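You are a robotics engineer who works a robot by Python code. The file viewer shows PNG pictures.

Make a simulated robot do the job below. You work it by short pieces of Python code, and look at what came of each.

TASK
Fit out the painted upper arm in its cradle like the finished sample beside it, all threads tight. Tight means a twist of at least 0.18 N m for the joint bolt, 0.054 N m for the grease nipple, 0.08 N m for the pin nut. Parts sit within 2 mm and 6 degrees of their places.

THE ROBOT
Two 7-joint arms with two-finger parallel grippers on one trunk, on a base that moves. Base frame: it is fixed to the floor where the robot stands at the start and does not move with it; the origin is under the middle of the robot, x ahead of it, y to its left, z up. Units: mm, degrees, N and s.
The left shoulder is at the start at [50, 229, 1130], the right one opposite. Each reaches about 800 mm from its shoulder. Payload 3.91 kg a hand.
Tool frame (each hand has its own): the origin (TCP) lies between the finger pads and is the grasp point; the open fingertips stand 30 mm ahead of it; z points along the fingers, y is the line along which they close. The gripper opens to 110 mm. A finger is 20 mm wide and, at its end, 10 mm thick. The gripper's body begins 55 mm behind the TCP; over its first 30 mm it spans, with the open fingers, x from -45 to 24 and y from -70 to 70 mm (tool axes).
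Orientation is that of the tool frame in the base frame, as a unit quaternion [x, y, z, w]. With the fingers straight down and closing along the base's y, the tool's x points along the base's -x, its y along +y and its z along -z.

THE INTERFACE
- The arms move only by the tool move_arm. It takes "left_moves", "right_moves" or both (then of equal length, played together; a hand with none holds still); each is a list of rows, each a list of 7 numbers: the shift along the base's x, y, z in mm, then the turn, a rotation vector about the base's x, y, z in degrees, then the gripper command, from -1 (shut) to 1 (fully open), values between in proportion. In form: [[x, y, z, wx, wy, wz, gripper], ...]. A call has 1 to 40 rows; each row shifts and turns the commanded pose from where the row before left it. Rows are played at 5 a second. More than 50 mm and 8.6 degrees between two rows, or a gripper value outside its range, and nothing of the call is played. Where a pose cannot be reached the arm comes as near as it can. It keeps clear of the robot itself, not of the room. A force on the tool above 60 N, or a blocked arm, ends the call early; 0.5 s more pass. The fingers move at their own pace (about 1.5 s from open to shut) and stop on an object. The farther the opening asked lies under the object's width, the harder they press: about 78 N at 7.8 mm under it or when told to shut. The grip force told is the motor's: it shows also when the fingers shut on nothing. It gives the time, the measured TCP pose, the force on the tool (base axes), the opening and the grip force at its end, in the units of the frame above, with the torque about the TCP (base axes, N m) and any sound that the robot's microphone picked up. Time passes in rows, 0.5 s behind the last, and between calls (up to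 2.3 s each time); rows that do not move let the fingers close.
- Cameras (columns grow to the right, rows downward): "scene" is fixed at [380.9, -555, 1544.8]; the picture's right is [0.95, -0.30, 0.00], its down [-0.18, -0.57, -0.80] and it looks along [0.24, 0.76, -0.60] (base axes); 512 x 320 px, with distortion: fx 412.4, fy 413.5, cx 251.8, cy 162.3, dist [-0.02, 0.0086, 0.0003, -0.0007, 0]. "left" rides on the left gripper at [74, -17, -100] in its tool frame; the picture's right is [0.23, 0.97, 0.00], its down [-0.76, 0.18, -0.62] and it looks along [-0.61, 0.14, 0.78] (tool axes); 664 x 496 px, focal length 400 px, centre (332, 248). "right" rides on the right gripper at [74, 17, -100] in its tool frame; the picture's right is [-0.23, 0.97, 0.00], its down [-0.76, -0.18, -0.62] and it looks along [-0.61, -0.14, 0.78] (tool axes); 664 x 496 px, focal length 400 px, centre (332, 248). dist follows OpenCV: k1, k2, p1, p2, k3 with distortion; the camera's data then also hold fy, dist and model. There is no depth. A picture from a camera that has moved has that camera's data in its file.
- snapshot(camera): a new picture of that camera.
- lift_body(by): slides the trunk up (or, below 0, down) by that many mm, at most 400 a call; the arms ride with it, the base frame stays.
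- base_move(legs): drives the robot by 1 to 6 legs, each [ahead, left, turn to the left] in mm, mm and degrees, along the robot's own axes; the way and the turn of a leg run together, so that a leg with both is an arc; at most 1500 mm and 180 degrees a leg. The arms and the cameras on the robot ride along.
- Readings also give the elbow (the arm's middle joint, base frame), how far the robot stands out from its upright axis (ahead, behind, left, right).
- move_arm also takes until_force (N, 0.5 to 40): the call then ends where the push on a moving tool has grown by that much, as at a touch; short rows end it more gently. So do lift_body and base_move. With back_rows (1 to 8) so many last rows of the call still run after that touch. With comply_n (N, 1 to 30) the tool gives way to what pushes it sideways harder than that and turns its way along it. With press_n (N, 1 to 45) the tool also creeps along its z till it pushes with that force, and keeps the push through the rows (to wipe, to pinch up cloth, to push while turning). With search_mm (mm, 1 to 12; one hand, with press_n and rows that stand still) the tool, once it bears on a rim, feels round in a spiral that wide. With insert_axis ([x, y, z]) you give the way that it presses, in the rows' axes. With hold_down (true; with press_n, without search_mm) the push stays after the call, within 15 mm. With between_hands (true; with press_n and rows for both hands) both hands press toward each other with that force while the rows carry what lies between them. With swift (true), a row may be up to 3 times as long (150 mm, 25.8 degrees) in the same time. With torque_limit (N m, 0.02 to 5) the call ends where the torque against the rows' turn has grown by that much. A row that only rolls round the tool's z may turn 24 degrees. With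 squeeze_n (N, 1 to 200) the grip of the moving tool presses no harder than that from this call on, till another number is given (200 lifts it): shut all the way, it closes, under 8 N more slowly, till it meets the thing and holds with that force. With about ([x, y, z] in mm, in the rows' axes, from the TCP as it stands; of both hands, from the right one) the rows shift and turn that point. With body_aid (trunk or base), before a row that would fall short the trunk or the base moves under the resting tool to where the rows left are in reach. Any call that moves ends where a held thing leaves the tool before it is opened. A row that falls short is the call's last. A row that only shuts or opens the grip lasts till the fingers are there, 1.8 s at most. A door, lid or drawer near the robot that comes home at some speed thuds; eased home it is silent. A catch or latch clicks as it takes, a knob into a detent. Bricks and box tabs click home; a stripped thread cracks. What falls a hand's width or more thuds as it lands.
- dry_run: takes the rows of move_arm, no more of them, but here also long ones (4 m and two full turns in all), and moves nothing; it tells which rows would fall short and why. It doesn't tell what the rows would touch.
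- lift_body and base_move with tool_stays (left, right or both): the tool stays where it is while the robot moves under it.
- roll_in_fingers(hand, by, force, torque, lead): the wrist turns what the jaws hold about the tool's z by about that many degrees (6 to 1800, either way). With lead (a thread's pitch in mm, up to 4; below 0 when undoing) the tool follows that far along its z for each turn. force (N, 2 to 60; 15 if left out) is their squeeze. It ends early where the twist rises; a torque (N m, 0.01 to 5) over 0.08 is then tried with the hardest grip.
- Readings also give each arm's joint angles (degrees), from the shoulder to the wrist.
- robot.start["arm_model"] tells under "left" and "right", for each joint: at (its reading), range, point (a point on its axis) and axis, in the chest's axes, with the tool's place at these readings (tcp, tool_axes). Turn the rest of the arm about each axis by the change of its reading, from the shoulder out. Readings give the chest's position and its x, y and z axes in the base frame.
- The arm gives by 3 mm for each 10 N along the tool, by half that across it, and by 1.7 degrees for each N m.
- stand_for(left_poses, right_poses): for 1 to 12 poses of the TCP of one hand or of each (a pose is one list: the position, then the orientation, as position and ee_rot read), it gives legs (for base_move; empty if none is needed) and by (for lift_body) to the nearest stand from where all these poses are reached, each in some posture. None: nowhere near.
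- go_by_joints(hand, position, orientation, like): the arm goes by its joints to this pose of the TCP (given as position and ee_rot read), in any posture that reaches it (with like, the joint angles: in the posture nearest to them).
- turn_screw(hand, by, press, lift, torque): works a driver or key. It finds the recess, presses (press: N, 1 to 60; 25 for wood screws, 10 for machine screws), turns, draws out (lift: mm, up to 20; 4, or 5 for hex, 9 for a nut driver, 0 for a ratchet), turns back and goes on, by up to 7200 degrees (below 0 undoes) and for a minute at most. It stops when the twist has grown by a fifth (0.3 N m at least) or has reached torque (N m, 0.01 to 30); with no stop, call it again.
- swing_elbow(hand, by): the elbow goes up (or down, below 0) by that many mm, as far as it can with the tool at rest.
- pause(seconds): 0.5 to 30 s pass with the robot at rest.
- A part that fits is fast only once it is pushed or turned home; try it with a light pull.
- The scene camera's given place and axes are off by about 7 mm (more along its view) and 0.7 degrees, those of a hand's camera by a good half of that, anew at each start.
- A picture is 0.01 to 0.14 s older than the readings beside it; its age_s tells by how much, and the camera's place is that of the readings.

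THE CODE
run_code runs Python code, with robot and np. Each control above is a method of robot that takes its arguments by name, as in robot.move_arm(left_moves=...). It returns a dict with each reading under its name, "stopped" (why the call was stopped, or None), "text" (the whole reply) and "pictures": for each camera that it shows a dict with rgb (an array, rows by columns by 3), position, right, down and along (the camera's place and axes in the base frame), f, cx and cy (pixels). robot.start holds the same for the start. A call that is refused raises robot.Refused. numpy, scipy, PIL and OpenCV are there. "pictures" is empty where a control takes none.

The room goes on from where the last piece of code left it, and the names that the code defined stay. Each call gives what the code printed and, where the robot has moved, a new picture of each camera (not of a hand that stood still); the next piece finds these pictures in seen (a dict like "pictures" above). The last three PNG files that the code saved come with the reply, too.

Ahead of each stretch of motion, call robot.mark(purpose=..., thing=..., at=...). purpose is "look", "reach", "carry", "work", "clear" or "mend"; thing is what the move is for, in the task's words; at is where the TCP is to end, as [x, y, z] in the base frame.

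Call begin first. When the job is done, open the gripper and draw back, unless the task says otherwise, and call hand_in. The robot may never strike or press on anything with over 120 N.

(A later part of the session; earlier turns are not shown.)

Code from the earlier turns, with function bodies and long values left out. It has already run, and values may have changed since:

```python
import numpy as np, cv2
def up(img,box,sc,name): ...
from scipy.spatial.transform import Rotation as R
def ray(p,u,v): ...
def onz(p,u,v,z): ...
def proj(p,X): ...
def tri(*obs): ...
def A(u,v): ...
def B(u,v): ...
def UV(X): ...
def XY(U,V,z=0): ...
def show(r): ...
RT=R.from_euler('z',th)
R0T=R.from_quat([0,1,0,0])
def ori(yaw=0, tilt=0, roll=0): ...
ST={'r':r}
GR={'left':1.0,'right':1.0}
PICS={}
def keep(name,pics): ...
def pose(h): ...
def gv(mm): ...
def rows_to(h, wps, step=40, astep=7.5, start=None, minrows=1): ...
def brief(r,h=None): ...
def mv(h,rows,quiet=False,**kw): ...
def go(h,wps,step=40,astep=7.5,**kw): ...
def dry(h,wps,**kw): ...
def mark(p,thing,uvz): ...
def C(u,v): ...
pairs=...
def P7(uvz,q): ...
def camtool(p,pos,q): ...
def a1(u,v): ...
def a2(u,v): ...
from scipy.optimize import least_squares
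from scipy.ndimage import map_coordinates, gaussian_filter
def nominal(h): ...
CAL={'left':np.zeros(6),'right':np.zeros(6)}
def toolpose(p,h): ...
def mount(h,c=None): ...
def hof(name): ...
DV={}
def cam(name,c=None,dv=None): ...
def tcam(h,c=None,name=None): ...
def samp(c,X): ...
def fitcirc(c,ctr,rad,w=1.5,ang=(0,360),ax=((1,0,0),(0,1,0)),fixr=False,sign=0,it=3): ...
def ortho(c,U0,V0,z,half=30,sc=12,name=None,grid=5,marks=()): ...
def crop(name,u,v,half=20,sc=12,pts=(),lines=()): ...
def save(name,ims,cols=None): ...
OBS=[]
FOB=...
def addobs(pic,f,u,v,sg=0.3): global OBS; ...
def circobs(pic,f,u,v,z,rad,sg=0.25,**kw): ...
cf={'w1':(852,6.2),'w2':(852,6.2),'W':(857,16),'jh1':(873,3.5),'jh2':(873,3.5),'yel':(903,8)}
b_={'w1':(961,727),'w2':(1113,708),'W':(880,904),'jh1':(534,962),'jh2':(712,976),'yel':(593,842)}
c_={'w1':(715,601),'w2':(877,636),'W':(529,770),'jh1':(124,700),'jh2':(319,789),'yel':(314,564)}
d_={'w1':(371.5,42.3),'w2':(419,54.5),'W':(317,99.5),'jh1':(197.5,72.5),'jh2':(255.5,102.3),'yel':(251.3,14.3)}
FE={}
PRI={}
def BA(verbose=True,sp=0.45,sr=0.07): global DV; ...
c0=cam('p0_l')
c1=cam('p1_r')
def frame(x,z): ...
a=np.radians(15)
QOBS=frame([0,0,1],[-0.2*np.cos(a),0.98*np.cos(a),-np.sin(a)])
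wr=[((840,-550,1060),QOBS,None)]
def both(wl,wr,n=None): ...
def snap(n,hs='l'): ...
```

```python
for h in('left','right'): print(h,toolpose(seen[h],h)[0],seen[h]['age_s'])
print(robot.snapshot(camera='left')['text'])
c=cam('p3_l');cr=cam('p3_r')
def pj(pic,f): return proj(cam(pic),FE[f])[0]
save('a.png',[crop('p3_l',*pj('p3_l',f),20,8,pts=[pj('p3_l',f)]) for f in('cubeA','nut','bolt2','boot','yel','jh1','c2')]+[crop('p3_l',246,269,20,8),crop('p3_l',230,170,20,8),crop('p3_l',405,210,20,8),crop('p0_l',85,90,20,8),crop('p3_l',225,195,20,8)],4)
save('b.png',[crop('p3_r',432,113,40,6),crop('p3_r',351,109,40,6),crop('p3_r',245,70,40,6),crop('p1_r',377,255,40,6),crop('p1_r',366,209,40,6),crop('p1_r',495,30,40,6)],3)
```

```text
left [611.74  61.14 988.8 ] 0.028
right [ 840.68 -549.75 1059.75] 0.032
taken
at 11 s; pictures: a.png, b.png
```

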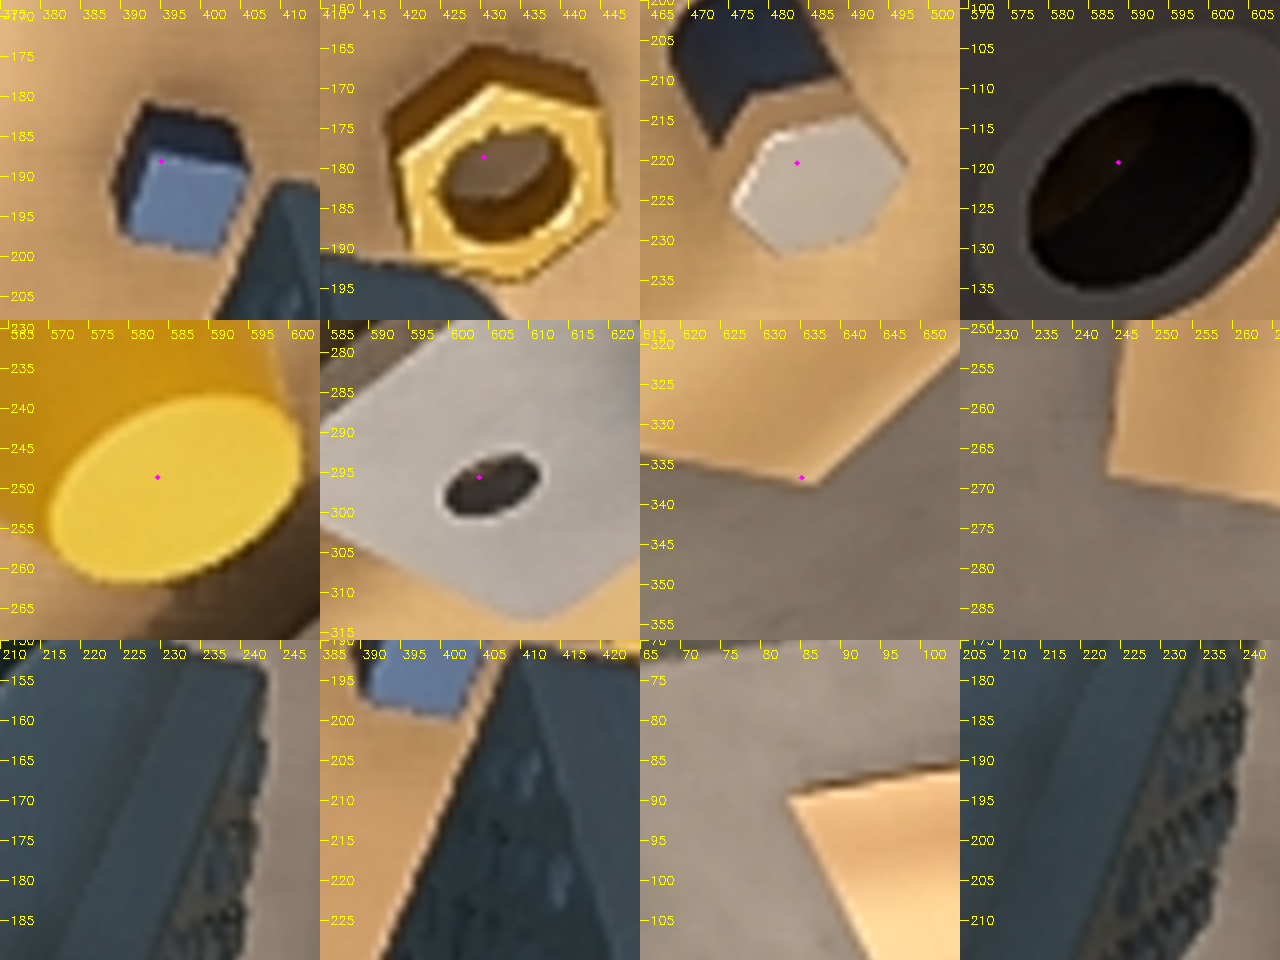

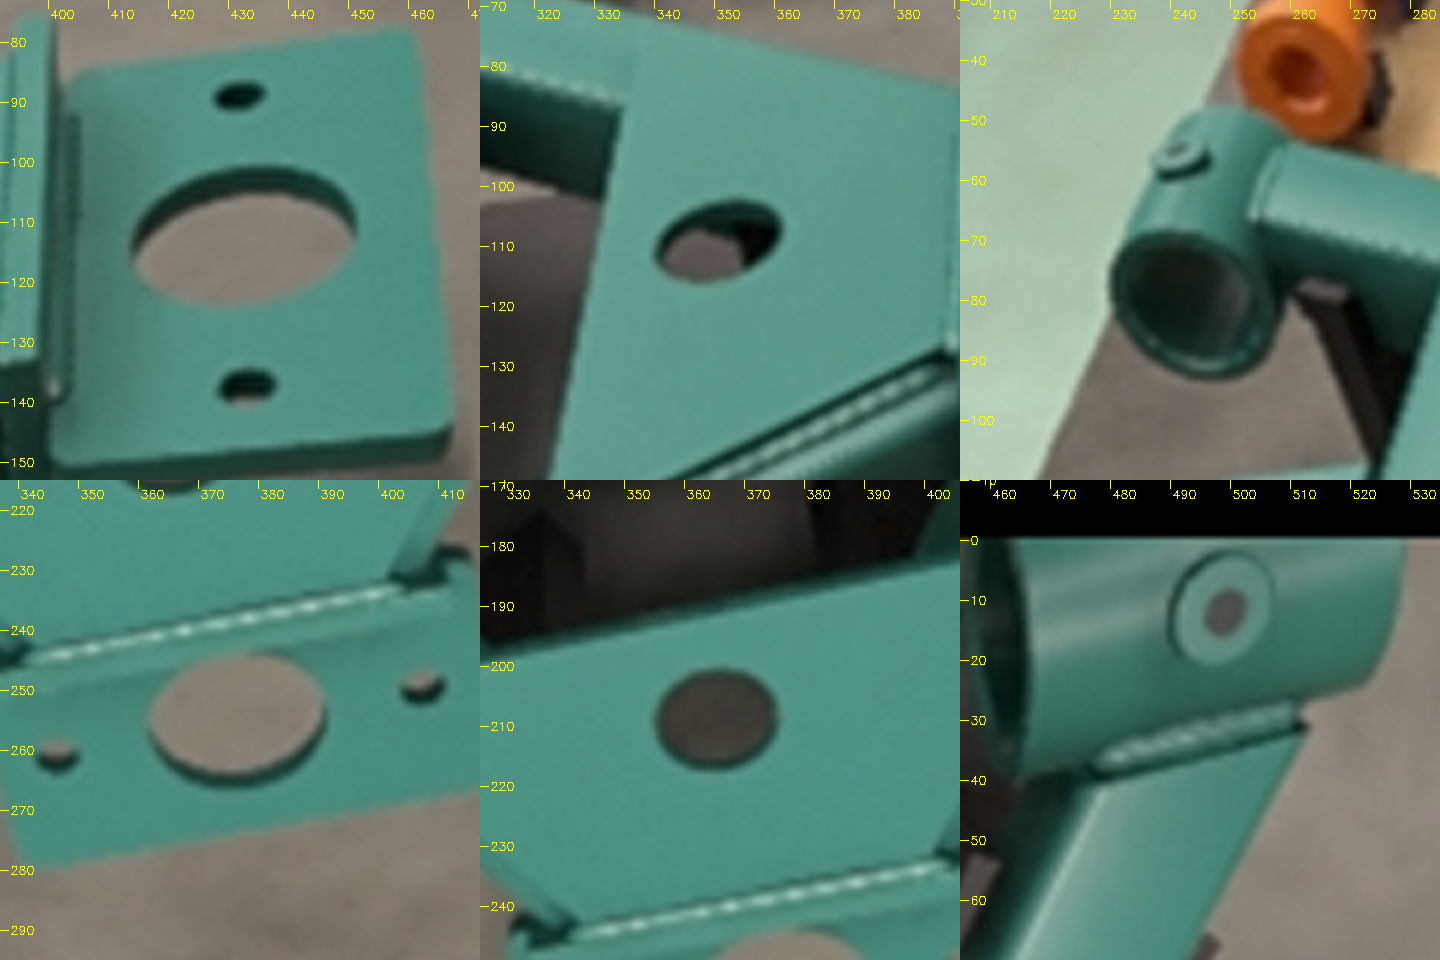

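```python
for pic,f,u,v,sg in[('p3_l','cubeA',397.7,193.3,.5),('p3_l','nut',433.0,181.5,.5),('p3_l','bolt2',485.7,222.8,.5),('p3_l','c2',636.8,337.4,.4),('p3_l','c1',244.3,268.4,.4),('p0_l','c1',83.3,89.4,.4),('p0_r','c1',452,150.5,1.0),
  ('p3_r','nL',241.3,55.0,.5),('p1_r','nL',499.2,12.0,.3),('p0_l','nL',3.0,185.7,.6),('p0_r','nL',418.3,276.7,.5),('p3_r','c2',494.3,42.5,.7),('p3_r','jh1',425.7,17.0,.7),('p3_r','bolt2',340.3,15,.8),('p1_r','bolt1',627,63,1),('p3_r','bolt1',335.7,35,.8),('p1_l','bolt1',214.4,73.6,.5),('p0_l','bolt1',162.1,204.6,.6)]:
    addobs(pic,f,u,v,sg)
circobs('p3_l','boot',591.5,122,867,7);circobs('p3_l','yel',585.8,250,896,8.8);circobs('p3_l','jh1',605.5,296.7,863,4)
circobs('p3_r','J',432.5,112,910,17.5,w=1.2);circobs('p1_r','J',376.4,255,910,17.5,w=1.2)
circobs('p3_r','G',350.7,109.2,923,9.5,w=1.2);circobs('p1_r','G',365.2,209,923,9.5,w=1.2)
for pic,f,u,v in[('p3_r','hL',431.8,88.8),('p3_r','hR',433.1,137.3),('p1_r','hL',407.3,249.6),('p1_r','hR',346.4,261.0)]: addobs(pic,f,u,v,.3)
FOB['left']+=[((10,-29.85,30),243.6,153.6),((10,29.85,30),409.4,190.5)]
BA(sp=.6)
```

```text
p3_l boot [758.99  90.24 867.  ] 7.46 0.01 [-0.03  0.47]
p3_l yel [784.41  25.65 896.  ] 9.11 0.1 [0.12 0.27]
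p3_l jh1 [861.01 -30.57 863.  ] 4.31 0.09 [-0.08  0.06]
p3_r J [ 865.87 -303.3   910.  ] 16.83 0.08 [-0.05  0.2 ]
p1_r J [ 868.12 -307.86  910.  ] 16.89 0.1 [0.19 0.44]
p3_r G [ 791.43 -301.98  923.  ] 10.08 0.1 [-0.05 -0.05]
p1_r G [ 794.61 -307.62  923.  ] 10.23 0.07 [0.18 0.1 ]
L [ 0.76  1.67  1.91 -0.13  0.43 -0.85] [0.27 0.29 0.39 0.08 0.1  0.09]
R [-3.39 -2.98  3.63 -0.27 -0.68  0.36] [0.26 0.32 0.41 0.1  0.1  0.08]
finger [ 9.5  29.91] rms 0.514884364039957
p0_l [ 0.27 -0.05 -0.    0.03 -0.01  0.03]
p0_r [-0.06 -0.13 -0.05 -0.01  0.01 -0.  ]
p1_l [ 0.45  0.07 -0.15  0.01 -0.01  0.  ]
p1_r [ 0.31  0.22  0.11  0.   -0.02  0.  ]
p2_l [-0.18 -0.42 -0.13 -0.05  0.02 -0.01]
p2_r [-0.13  0.51 -0.19  0.02  0.01  0.  ]
p3_l [-1.09  0.53  0.16 -0.   -0.01 -0.02]
p3_r [ 0.06 -0.19  0.06  0.02 -0.03 -0.  ]
s1_r [ 0.13 -0.51  0.19 -0.01 -0.01 -0.02]
G [ 793.88 -305.77  925.51] [0.54 0.65 0.6 ] 2
J [ 867.56 -305.76  911.87] [0.56 0.74 0.66] 2
SboltL [1087.18 -630.14  926.63] [3.01 0.7  3.07] 2
SboltR [1089.16 -699.56  923.98] [2.86 0.94 2.91] 2
SlipL [1056.94 -623.26  929.62] [2.47 0.69 2.82] 2
Snut [1079.97 -663.85  963.09] [2.88 0.69 2.61] 2
Spin [1086.01 -664.41  969.68] [3.02 0.7  2.59] 2
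Syel [1013.64 -664.59  970.91] [1.81 0.62 2.13] 2
W [862.09 106.58 851.18] [1.01 0.66 1.58] 3
bolt1 [733.21 -45.67 865.86] [0.73 0.71 1.06] 4
bolt2 [732.84  13.21 865.56] [0.75 0.67 1.08] 4
boot [757.49  90.5  867.38] [1.18 0.58 1.63] 3
c1 [578.42 -86.28 843.3 ] [0.63 1.01 1.37] 3
c2 [948.31 -86.05 842.35] [0.99 0.88 0.96] 5
c3 [945.27 243.99 844.52] [1.5  0.93 1.91] 3
cubeA [672.15  13.44 851.44] [0.75 0.82 1.79] 3
hL [ 867.41 -270.92  912.11] [0.6  0.77 0.68] 2
hR [ 867.5  -340.5   912.27] [0.57 0.75 0.71] 2
jh1 [861.08 -31.34 861.97] [0.78 0.69 0.83] 5
jh2 [878.82  36.44 862.58] [0.97 0.69 1.35] 3
nL [ 648.63 -181.13  928.57] [0.54 0.59 0.7 ] 4
nut [692.24  26.94 850.74] [0.83 0.79 1.76] 3
ring [746.62 173.41 856.92] [1.26 0.74 2.43] 2
w1 [787.8  152.6  844.71] [0.84 0.62 1.47] 3
w2 [786.73 208.95 845.35] [0.88 0.69 1.52] 3
wr [1028.08   87.93  846.75] [1.93 0.9  2.17] 3
yel [784.03  25.31 895.18] [0.68 0.54 0.8 ] 4
  big ('p0_l', 'cubeA') [-0.62  1.36]
left finger res [-0.11  0.23 -0.22 -0.14  0.33 -0.08  0.26  0.18  1.    0.21 -0.9  -0.37]
right finger res [-0.17 -0.12  0.26 -0.17 -0.1  -0.11 -0.01  0.32]
at 11 s; pictures: none, as the robot has not moved
```

```python
FOB['left'][-2:]=[((10,-30.15,30),243.6,153.6),((10,30.15,30),409.4,190.5)]
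def basis(ax):
    ax=np.array(ax,float);ax/=np.linalg.norm(ax);t=np.array([1.,0,0]) if abs(ax[0])<.9 else np.array([0,1.,0])
    e1=t-ax*(t@ax);e1/=np.linalg.norm(e1);return ax,e1,np.cross(ax,e1)
def rev_pts(c,o,ax,segs,n=48):
    # segs: (s0,s1,r0,r1,rin): solid of revolution along ax from o. gives points, tangents
    ax,e1,e2=basis(ax);o=np.array(o,float);a=np.linspace(0,2*np.pi,n,endpoint=False)
    D=np.cos(a)[:,None]*e1+np.sin(a)[:,None]*e2;T=np.cross(ax,D);P=[];TT=[]
    for s0,s1,r0,r1,ri in segs:
        for s_,r_ in((s0,r0),(s1,r1),(s0,ri),(s1,ri)):
            if r_!=0: P.append(o+ax*s_+D*r_);TT.append(T)
        v=c['position']-(o+ax*s0);va=v@ax;vp=v-va*ax;d=np.linalg.norm(vp);vp/=d;w=np.cross(ax,vp)
        k=(r1-r0)/(s1-s0);cs=np.clip((r0+k*va)/d,-1,1);sn=np.sqrt(1-cs*cs)
        for sg in(-1,1):
            dd=vp*cs+w*sn*sg;t=np.linspace(.1,.9,12)
            P.append(o+ax*(s0+(s1-s0)*t)[:,None]+dd*(r0+(r1-r0)*t)[:,None]);TT.append(np.tile(ax+dd*k,(12,1)))
    return np.vstack(P),np.vstack(TT)
def rev_vis(c,P,o,ax,segs,m=0.12):
    ax=basis(ax)[0];d=c['position']-P;d/=np.linalg.norm(d,axis=1)[:,None]
    t=np.concatenate([np.arange(.4,6,.3),np.arange(6,70,.8)])
    X=P[:,None]+d[:,None]*t[None,:,None]-o;s_=X@ax;r_=np.linalg.norm(X-s_[...,None]*ax,axis=2);ins=np.zeros(s_.shape,bool)
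    for s0,s1,r0,r1,ri in segs: ins|=(s_>s0+m*.5)&(s_<s1-m*.5)&(r_<r0+(r1-r0)*(s_-s0)/(s1-s0)-m)&(r_>ri+m*(ri>0)-1e-9)
    return ~ins.any(1)
def edge_search(c,P,T,w,thr=4):
    uv=proj(c,P);t=proj(c,P+T*.01)-uv;t/=np.linalg.norm(t,axis=1)[:,None]+1e-12;nn=np.stack([-t[:,1],t[:,0]],1)
    ss=np.arange(-w-.5,w+.51,.125);im=c['rgb'].astype(np.float32);I=0
    for dt in(-1,0,1):
        q=(uv[:,None]+nn[:,None]*ss[None,:,None]+t[:,None]*dt).astype(np.float32)
        I=I+np.stack([map_coordinates(im[...,k],[q[...,1],q[...,0]],order=3,mode='nearest') for k in range(3)],-1)/3
    g=np.linalg.norm(np.gradient(gaussian_filter(I,(0,2,0),mode='nearest'),axis=1),axis=2)*8
    g2=g*np.exp(-.5*(ss/(1.5*w))**2)
    j=np.argmax(g2,1);ok=(abs(ss[j])<w)&(g[np.arange(len(j)),j]>thr)&(uv[:,0]>3)&(uv[:,0]<660)&(uv[:,1]>3)&(uv[:,1]<492)
    return uv+nn*ss[j][:,None],nn,ok,np.minimum(1,g[np.arange(len(j)),j]/25)
def fitrev(cams,model,x0,sig,ws=(4,2.5,1.5,1.2),mask=None,show=None,half=45,sc=6):
    x=np.array(x0,float);x0=x.copy();sig=np.array(sig,float)
    for w in ws:
        data=[]
        for c in cams:
            P,T=rev_pts(c,*model(x));v=rev_vis(c,P,*model(x))
            if mask is not None: v&=mask(P,c)
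            q,nn,ok,wt=edge_search(c,P,T,w);data.append((c,v&ok,q,nn,wt))
        def f(x):
            return np.concatenate([(((proj(c,rev_pts(c,*model(x))[0])-q)*nn).sum(1)*wt)[m] for c,m,q,nn,wt in data]+[(x-x0)/sig*.5])
        o=least_squares(f,x,loss='cauchy',f_scale=max(.4,w/4),x_scale=np.minimum(sig,1));x=o.x
    print('fit',x,'med',round(float(np.median(abs(o.fun))),2),'n',len(o.fun))
    if show: save(show,[drawrev(c,*model(x),half=half,sc=sc) for c in cams],min(3,len(cams)))
    return x
def drawrev(c,o,ax,segs,half=45,sc=6):
    P,T=rev_pts(c,o,ax,segs);v=rev_vis(c,P,o,ax,segs);uv=proj(c,P[v]);PICS['_t']=c
    m=(uv.min(0)+uv.max(0))/2;im=crop('_t',m[0],m[1],half,sc);x0,y0=int(round(m[0]))-half,int(round(m[1]))-half
    for p_ in uv: cv2.circle(im,(int((p_[0]-x0)*sc*16),int((p_[1]-y0)*sc*16)),20,(0,0,255),-1,cv2.LINE_AA,4)
    return im
def bush(o,d,dim): # o: centre of the flange's outer face; d: towards the tip
    tf,L,rf,rb,ri=dim;return np.array(o),d,[(0,tf,rf,rf,ri),(tf,L,rb,rb,ri)]
print(tri((cam('p3_l'),328,109),(cam('p0_l'),*B(552,305)[1:])),tri((cam('p3_l'),305,203),(cam('p0_l'),*B(347,340)[1:])),tri((cam('p3_l'),299,233),(cam('p3_r'),261,42)))
xb=fitrev([cam('p3_l'),cam('p0_l')],lambda x:bush(x[:3],(x[3],-1,x[4]),x[5:]),[612,62,866,0,0,9,31,18,13.5,7.5],[5,5,5,.03,.03,2,3,2,2,2],show='a.png')
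```

```text
(array([612.33,  61.32, 863.54]), [0.12, 0.12]) (array([612.1 ,   0.08, 867.82]), [0.66, 0.66]) (array([612.06, -25.92, 864.83]), [0.82, 0.82])
fit [612.52  61.05 865.06  -0.     0.06   8.28  27.46  16.71  12.52   7.05] med 0.19 n 383
at 11 s; pictures: a.png
```

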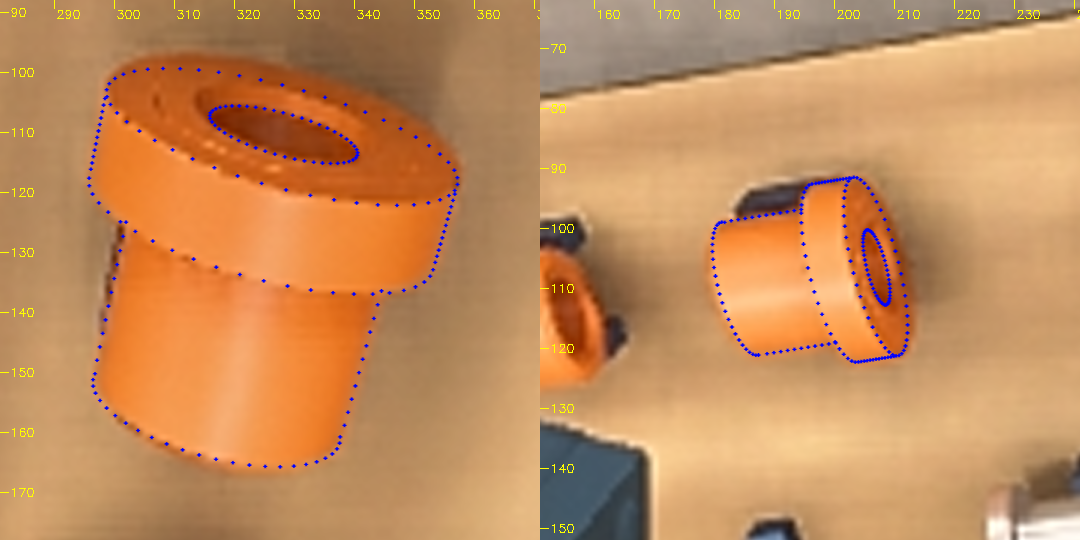

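```python
xb=fitrev([cam('p3_l'),cam('p0_l')],lambda x:bush(x[:3],(x[3],-1,x[4]),x[5:]),[612.4,61.6,864.3,0,-.02,8.3,28.5,16.8,12.5,8],[5,5,5,.03,.005,2,3,2,2,2],ws=(2,1.5,1.2),show='a.png')
xb1=fitrev([cam('p3_l'),cam('p0_l'),cam('p3_r')],lambda x:bush(x[:3],(x[3],1,x[4]),x[5:]),[612.4,-27,865,0,0,8.3,28.5,16.8,12.5,7.5],[5,5,5,.03,.03,2,3,2,2,2],ws=(3,2,1.5,1.2),show='b.png',half=40)
```

```text
fit [612.49  62.15 865.6    0.     0.     8.61  28.36  16.69  12.58   8.71] med 0.19 n 389
fit [612.91 -30.64 865.03  -0.    -0.02   8.49  29.59  16.75  12.66   8.94] med 0.28 n 656
at 11 s; pictures: a.png, b.png
```

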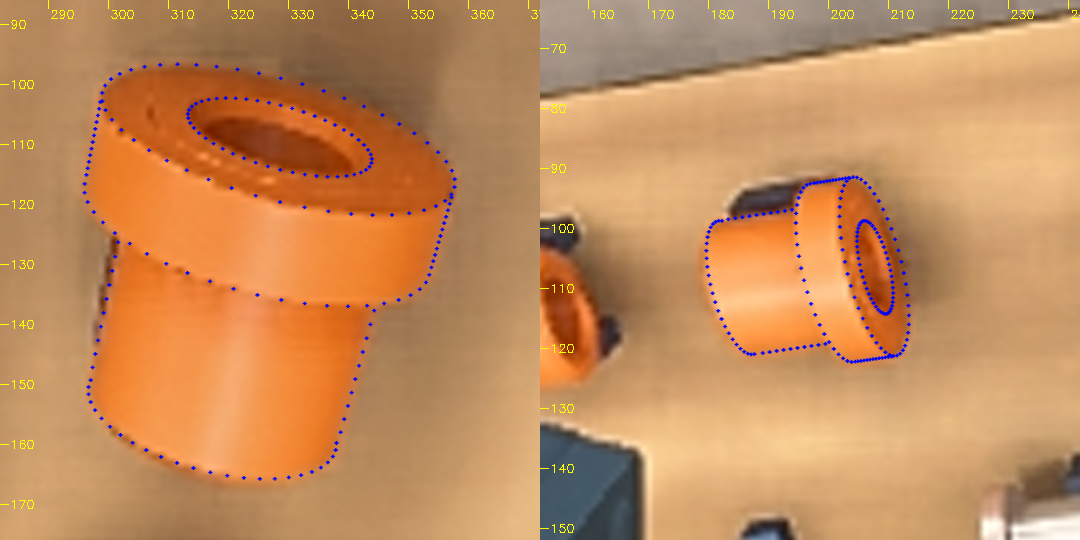

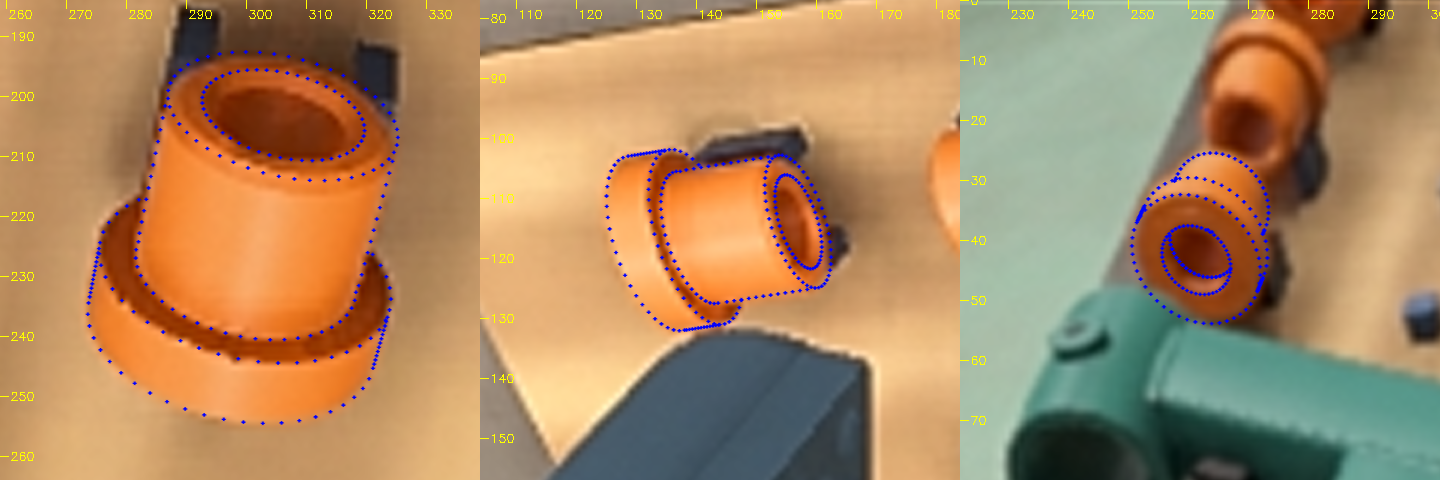

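```python
CUR={}
def setcur(name):
    c=cam(name);h=hof(name);CUR[h]=(XY(*c['P']),RT*R.from_matrix(c['Q']))
def est(name):
    # mean of the picture's pose and the reading
    h=hof(name);P,Q=toolpose(PICS[name],h);p,q=pose(h)
    DV[name]=np.concatenate([(UV(p)-P)/2,(RT.inv()*q*R.from_matrix(Q).inv()).as_rotvec(degrees=True)/2]);setcur(name)
_pose=pose
def go(h,wps,step=40,astep=7.5,pre=[],post=[],**kw):
    st=CUR.pop(h,None)
    return mv(h,pre+rows_to(h,wps,step,astep,start=st)+post,**kw)
def look(n,hs='l'):
    snap(n,hs)
    for h in hs:
        if h!='s': est(n+'_'+h)
setcur('p3_l')
mark('reach','bush',(612.5,64.4,879.5))
r=go('left',[((612.5,64.4,915),ori(-90),gv(45),30),((612.5,64.4,879.5),None,None,14)])
look('p4')
DB=[8.5,28.6,16.7,12.6,8.8]
x=fitrev([cam('p4_l')],lambda x:bush(x[:3],(0,-1,0),DB),[612.5,62.1,865.4],[2,2,2],show='a.png',half=90,sc=5)
print(cam('p4_l')['P'],x-cam('p4_l')['P'])
```

```text
left UVz [612.71  65.66 879.5 ] rotvec [ -0.2    0.3  -90.14] F [-0.6  -0.41 -0.9 ] T [-0.02  0.02  0.02] gap 44.4 gf 0.0 elbow [ 356.11  223.9  1051.  ] J [-39.3, 70.8, 32.3, 137.0, 73.9, -95.2, -54.9]
t 12.5 stopped None chest [ 351.38 -302.45 1130.8 ]
  > left joints allow a turn about the tool's z of: [120.0, -230.0]
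p4 l pic pose [612.87  65.74 880.38] [ -0.32   0.22 -90.04]
fit [611.93  61.64 865.96] med 0.18 n 188
[612.79  65.7  879.94] [ -0.86  -4.06 -13.98]
at 12 s; pictures: scene, left, a.png
```

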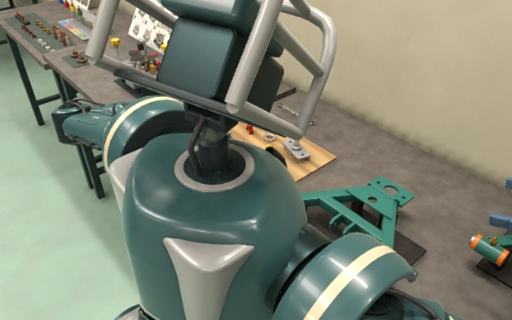

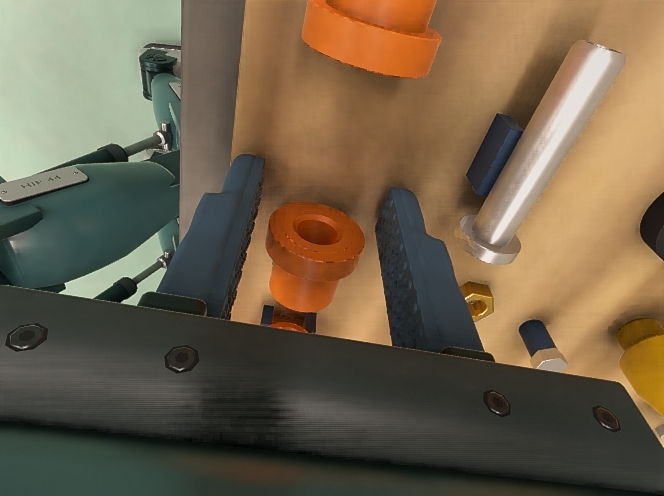

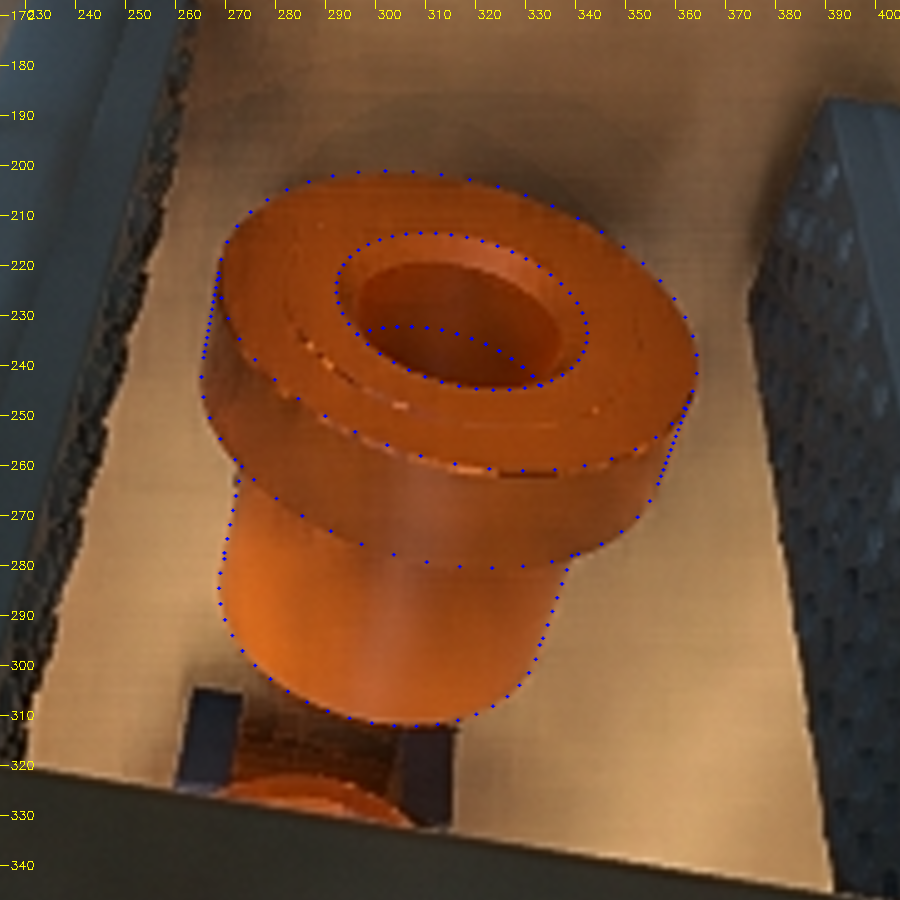

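```python
P=cam('p4_l')['P']
r=go('left',[(P+[-.8,-1.6,0],ori(-90),gv(45))],post=[[0,0,0,0,0,0,-1]])
look('p5')
def held(name,model,x0,sig,**kw):
    return fitrev([tcam('left',name=name)],model,x0,sig,**kw)
xh=held('p5_l',lambda x:bush(x[:3],(-1,x[3],x[4]),DB),[-2.5,0,14,0,0],[2,2,2,.05,.05],show='a.png',half=90,sc=5)
```

```text
left UVz [612.82  63.78 879.7 ] rotvec [ -0.3   -0.2  -90.14] F [-0.07 -0.19  0.5 ] T [0.04 0.01 0.  ] gap 32.3 gf 78.3 elbow [ 357.55  223.21 1046.  ] J [-39.4, 70.4, 32.4, 137.4, 73.7, -95.2, -54.8]
t 13.3 stopped None chest [ 351.29 -302.42 1130.8 ]
  > left joints allow a turn about the tool's z of: [120.0, -230.0]
p5 l pic pose [611.76  63.56 879.6 ] [ -0.15  -0.2  -90.07]
fit [-2.46  0.41 14.39 -0.01  0.  ] med 0.2 n 192
at 13 s; pictures: scene, left, a.png
```

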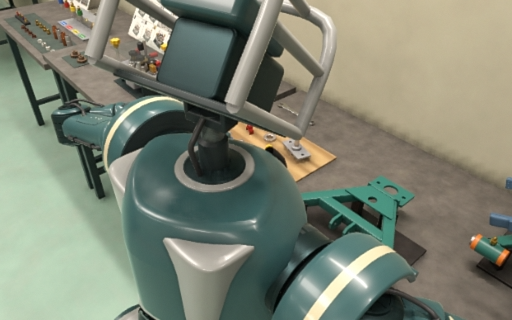

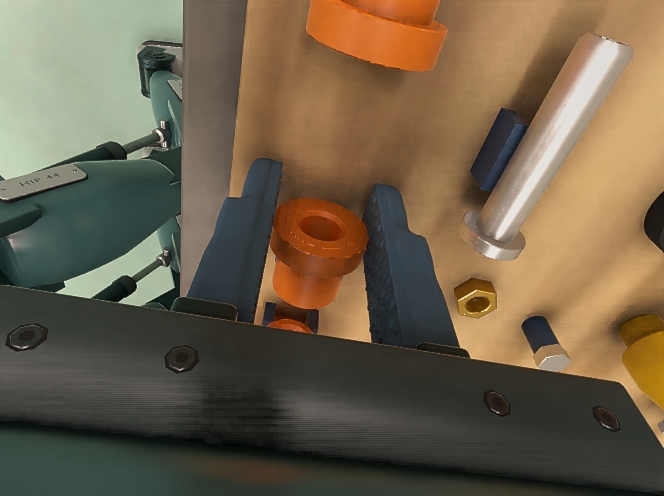

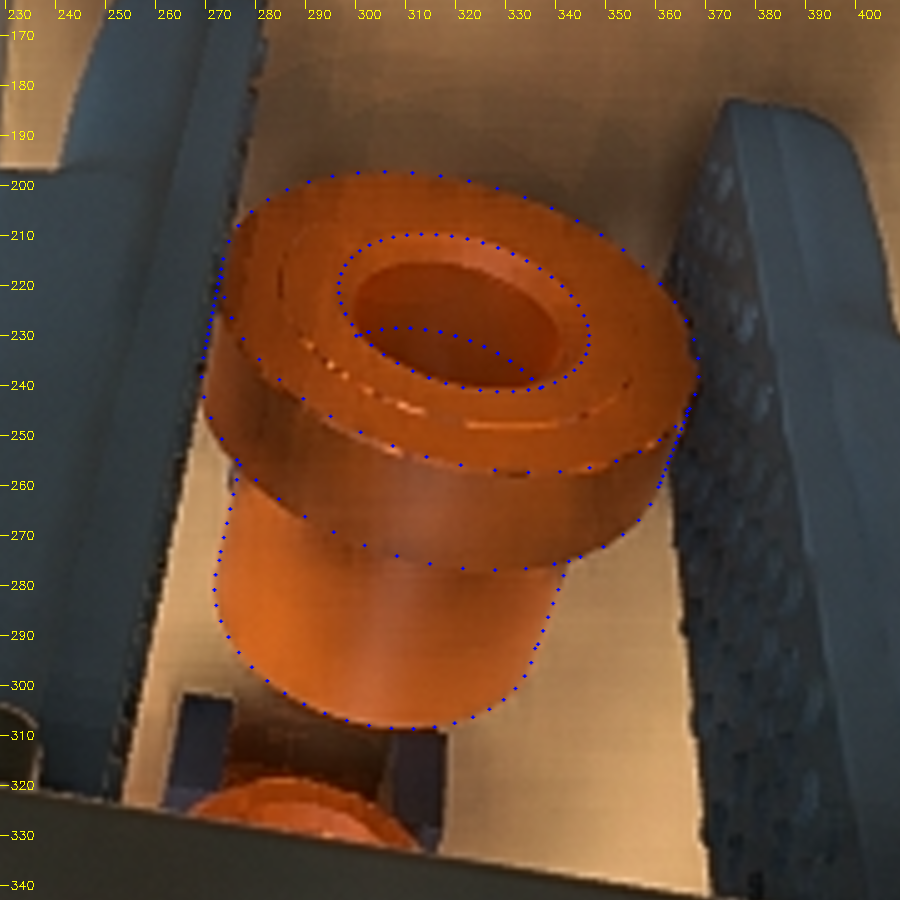

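```python
def eye(o,d,L,ro,ri): return np.array(o)-np.array(d)/np.linalg.norm(d)*L/2,d,[(0,L,ro,ro,ri)]
mk=lambda P,c:(P[:,0]<648+11)|(P[:,2]>926)
xe=fitrev([cam('p3_r'),cam('p1_r'),cam('p0_l'),cam('p0_r')],lambda x:eye(x[:3],(0,1,0),*x[3:]),[648.6,-181.1,911,42,16,12.7],[3,3,3,3,2,2],ws=(3,2,1.5,1.2),mask=mk,show='a.png',half=40)
xe2=fitrev([cam('p1_r')],lambda x:eye(x[:3],(0,1,0),*xe[3:]),[648.6,-430.5,xe[2]],[3,3,.1],ws=(3,2,1.5,1.2),mask=mk,show='b.png',half=50)
```

```text
fit [ 648.01 -181.2   911.23   44.29   14.44   14.39] med 0.25 n 433
fit [ 648.13 -430.78  911.19] med 0.27 n 137
at 13 s; pictures: a.png, b.png
```

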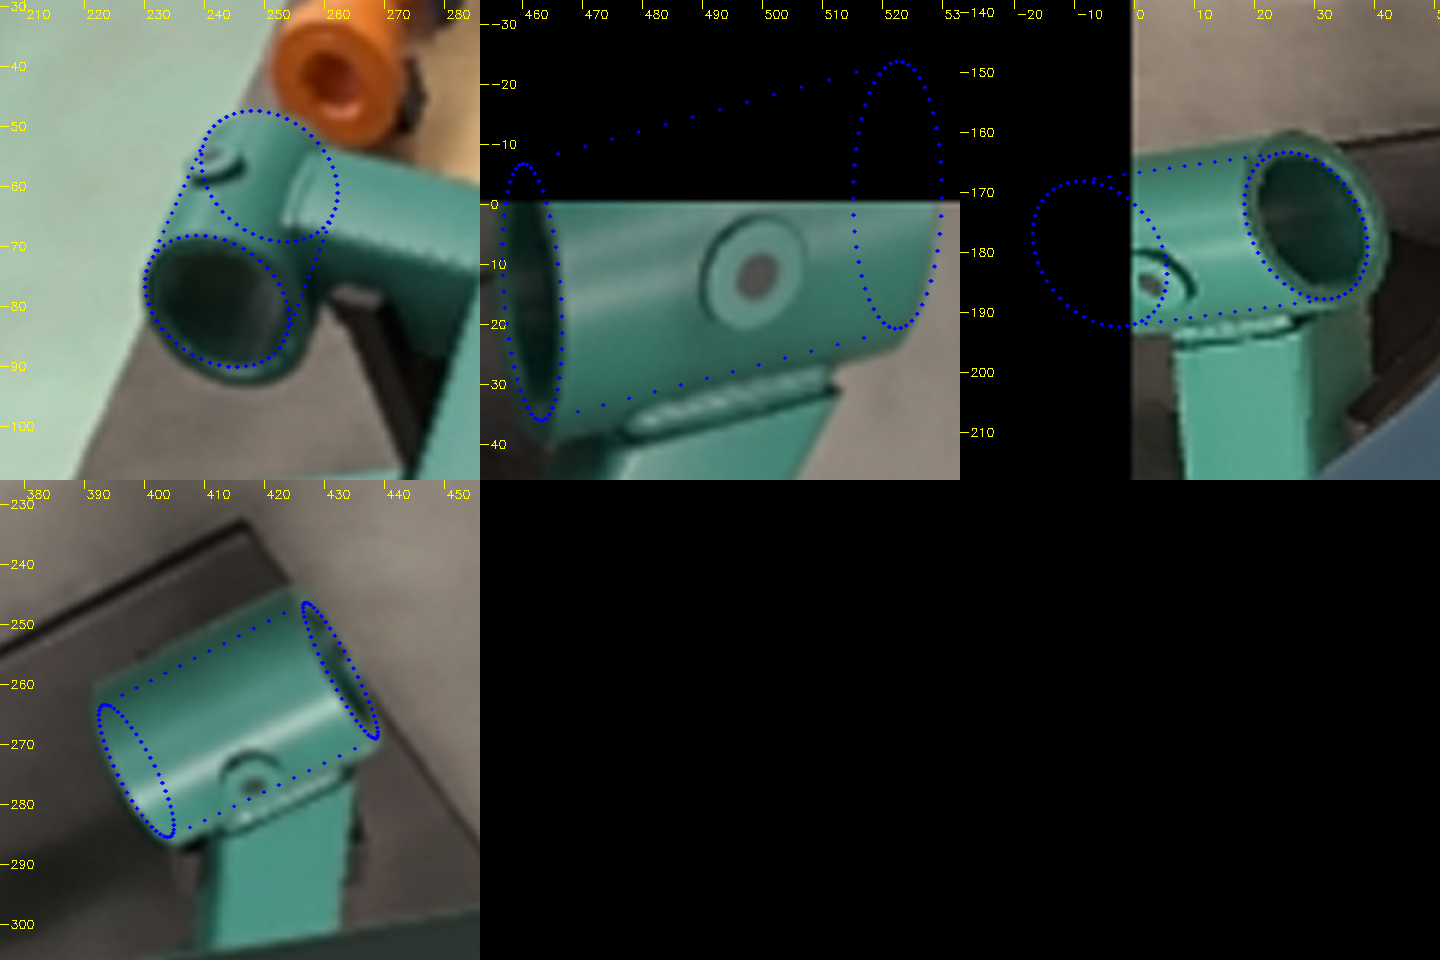

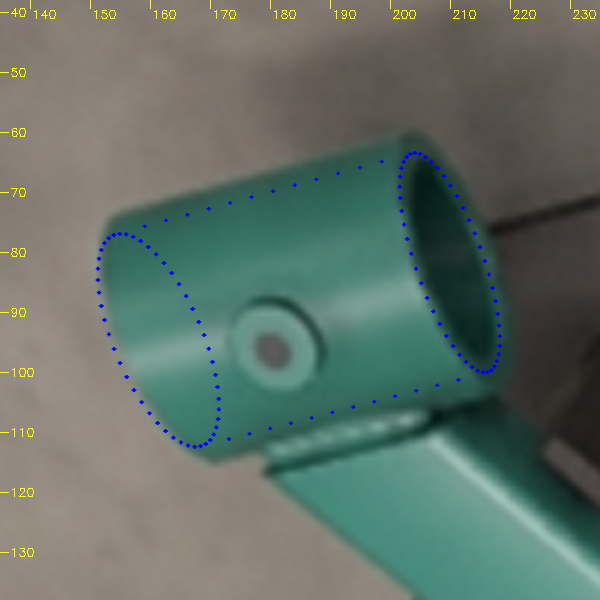

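```python
xe=fitrev([cam('p3_r'),cam('p1_r'),cam('p0_l'),cam('p0_r')],lambda x:eye(x[:3],(0,1,0),*x[3:]),[648.2,-181.1,910.3,43,17,14.4],[3,3,3,3,.2,.2],ws=(1.5,1.2,1),mask=mk,show='a.png',half=40)
xe2=fitrev([cam('p1_r')],lambda x:eye(x[:3],(0,1,0),*xe[3:]),[648.2,-430.8,xe[2]],[3,3,.1],ws=(2,1.5,1.2),mask=mk,show='b.png',half=50)
```

```text
fit [ 647.55 -181.21  909.38   43.94   15.98   15.49] med 0.22 n 300
fit [ 647.65 -430.32  909.38] med 0.19 n 113
at 13 s; pictures: a.png, b.png
```

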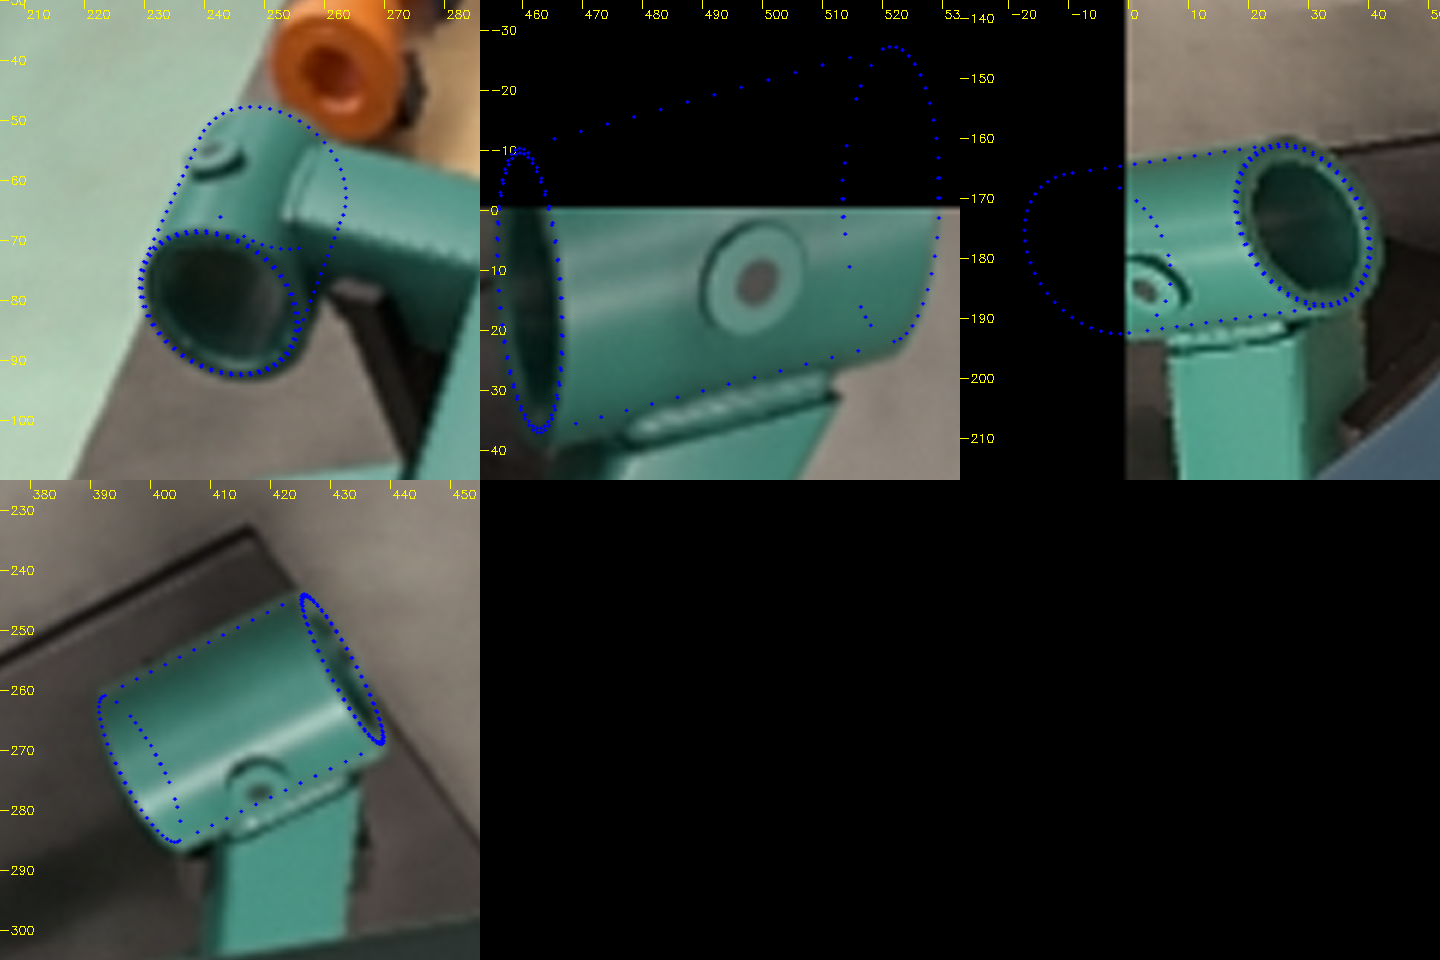

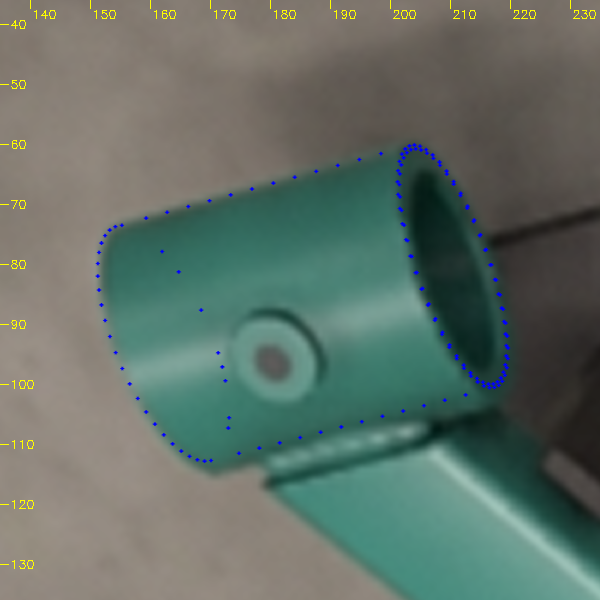

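```python
mark('carry','bush',(648.3,-125,924.4))
r=go('left',[((612,64,905),ori(-90),None,25),((620,30,960),None,None),((642,-80,1012),None,None),((648.3,-126,1015),None,None,30)])
look('p6')
xh=held('p6_l',lambda x:bush(x[:3],(-1,x[3],x[4]),DB),xh,[2,2,2,.05,.05])
save('a.png',cv2.resize(PICS['p6_l']['rgb'],None,fx=2,fy=2,interpolation=cv2.INTER_CUBIC))
```

```text
left UVz [ 647.48 -125.92 1016.  ] rotvec [  0.35  -0.2  -89.41] F [0.37 0.93 0.5 ] T [ 0.03  0.04 -0.02] gap 32.3 gf 78.4 elbow [ 547.8   143.65 1302.8 ] J [-37.0, 133.1, 51.3, 136.9, 116.8, -69.8, -16.2]
t 15.8 stopped None chest [ 351.94 -302.14 1128.8 ]
  > left joints allow a turn about the tool's z of: [160.0, -200.0]
p6 l pic pose [ 648.59 -125.74 1014.75] [  0.37  -0.17 -89.53]
fit [-2.37  0.25 14.27  0.    0.  ] med 0.21 n 191
at 16 s; pictures: scene, left, a.png
```

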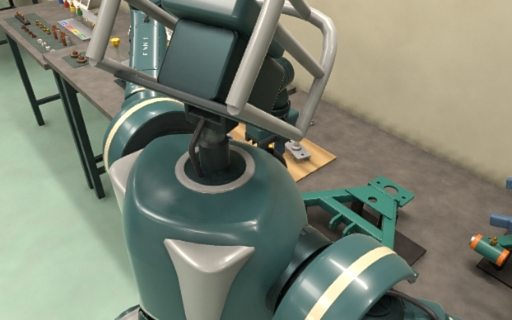

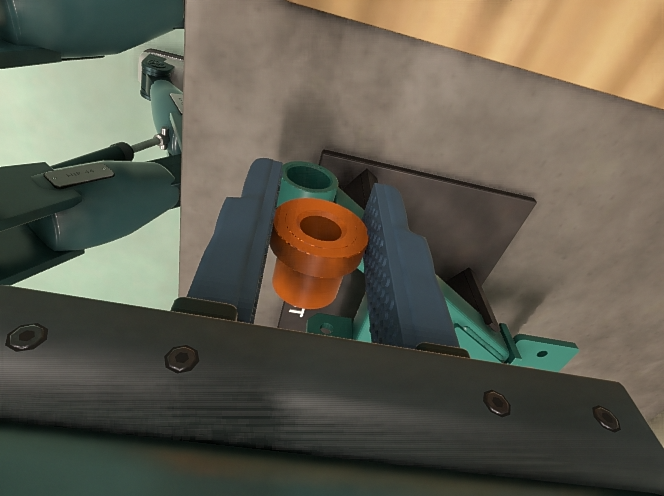

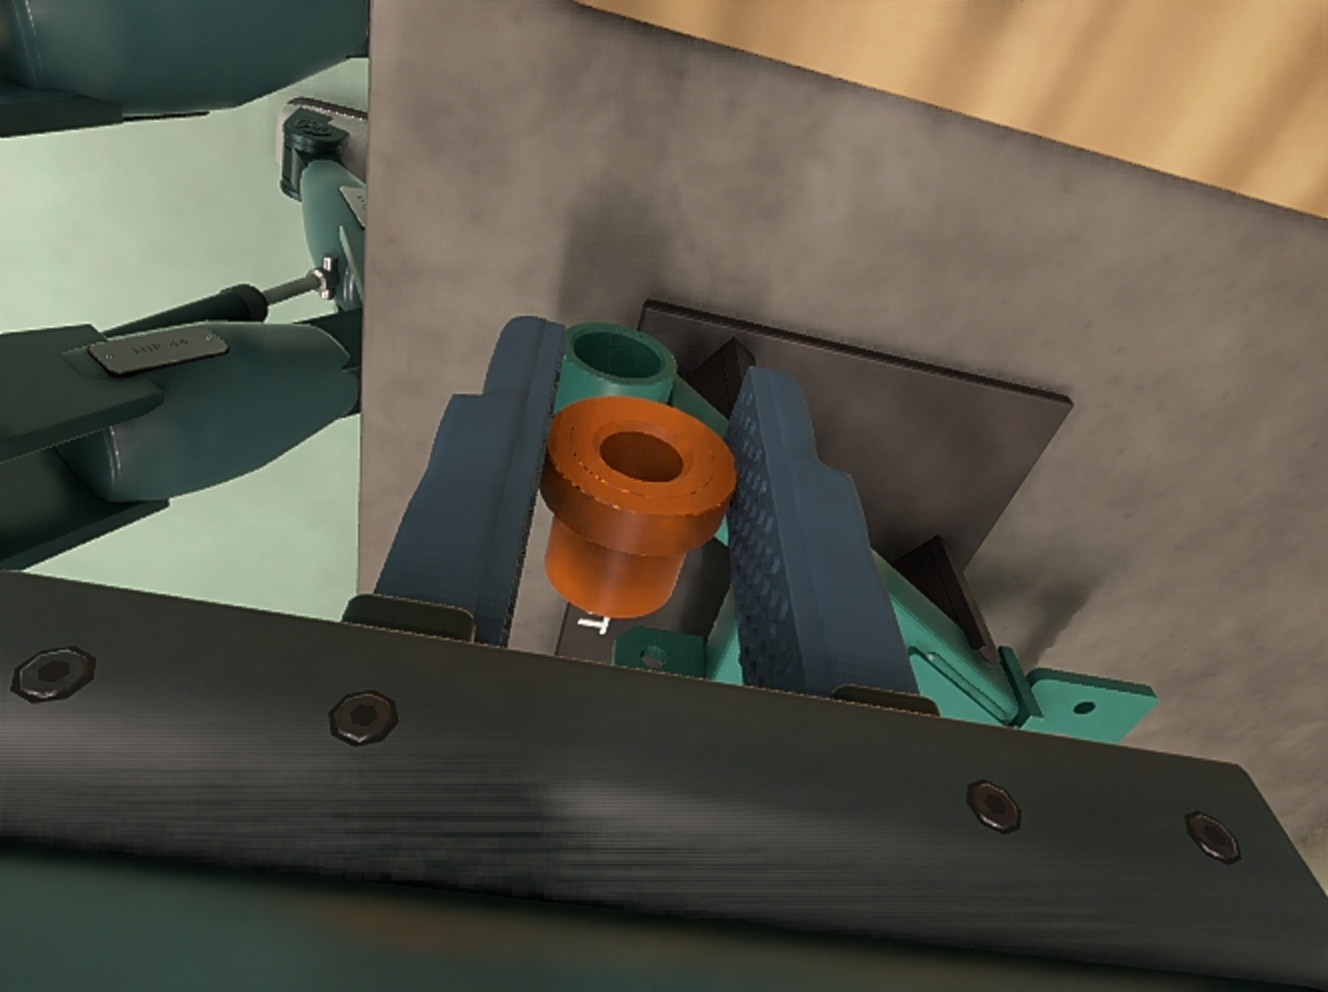

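```python
c=cam('p6_l')
EX=((1,0,0),(0,0,1))
def ony(c,u,v,y):
    o,d=ray(c,u,v);return o+d*(y-o[1])/d[1]
X0=ony(c,310,177,-159.3);print(X0)
res_=[fitcirc(c,X0,17,w=1.0,ang=(-150,10),ax=EX),fitcirc(c,X0,14.3,w=.9,ang=(10,170),ax=EX),fitcirc(c,X0,14.3,w=.7,ang=(0,360),ax=EX)]
for q in res_: print(q)
def circ3(ctr,rad,ax=((1,0,0),(0,1,0))):
    a=np.linspace(0,2*np.pi,60);return np.array(ctr)+rad*(np.cos(a)[:,None]*np.array(ax[0])+np.sin(a)[:,None]*np.array(ax[1]))
X=res_[2][0]
save('a.png',[crop('p6_l',310,180,36,12),crop('p6_l',310,180,36,12,lines=[proj(c,circ3(X,17,EX)),proj(c,circ3(X,14.3,EX)),proj(c,circ3(X+[0,-1.6,0],12.7,EX))])])
print(proj(c,FE['hL']))
```

```text
[ 648.19 -159.3   910.52]
(array([ 647.56, -159.3 ,  909.24]), np.float64(17.03403374828452), 0.09812361021790572)
(array([ 649.47, -159.3 ,  908.49]), np.float64(15.650983873753324), 0.2893614453758291)
(array([ 649.74, -159.3 ,  910.81]), np.float64(14.453672043769254), 0.29782205362779823)
[[542.4  355.23]]
at 16 s; pictures: a.png
```

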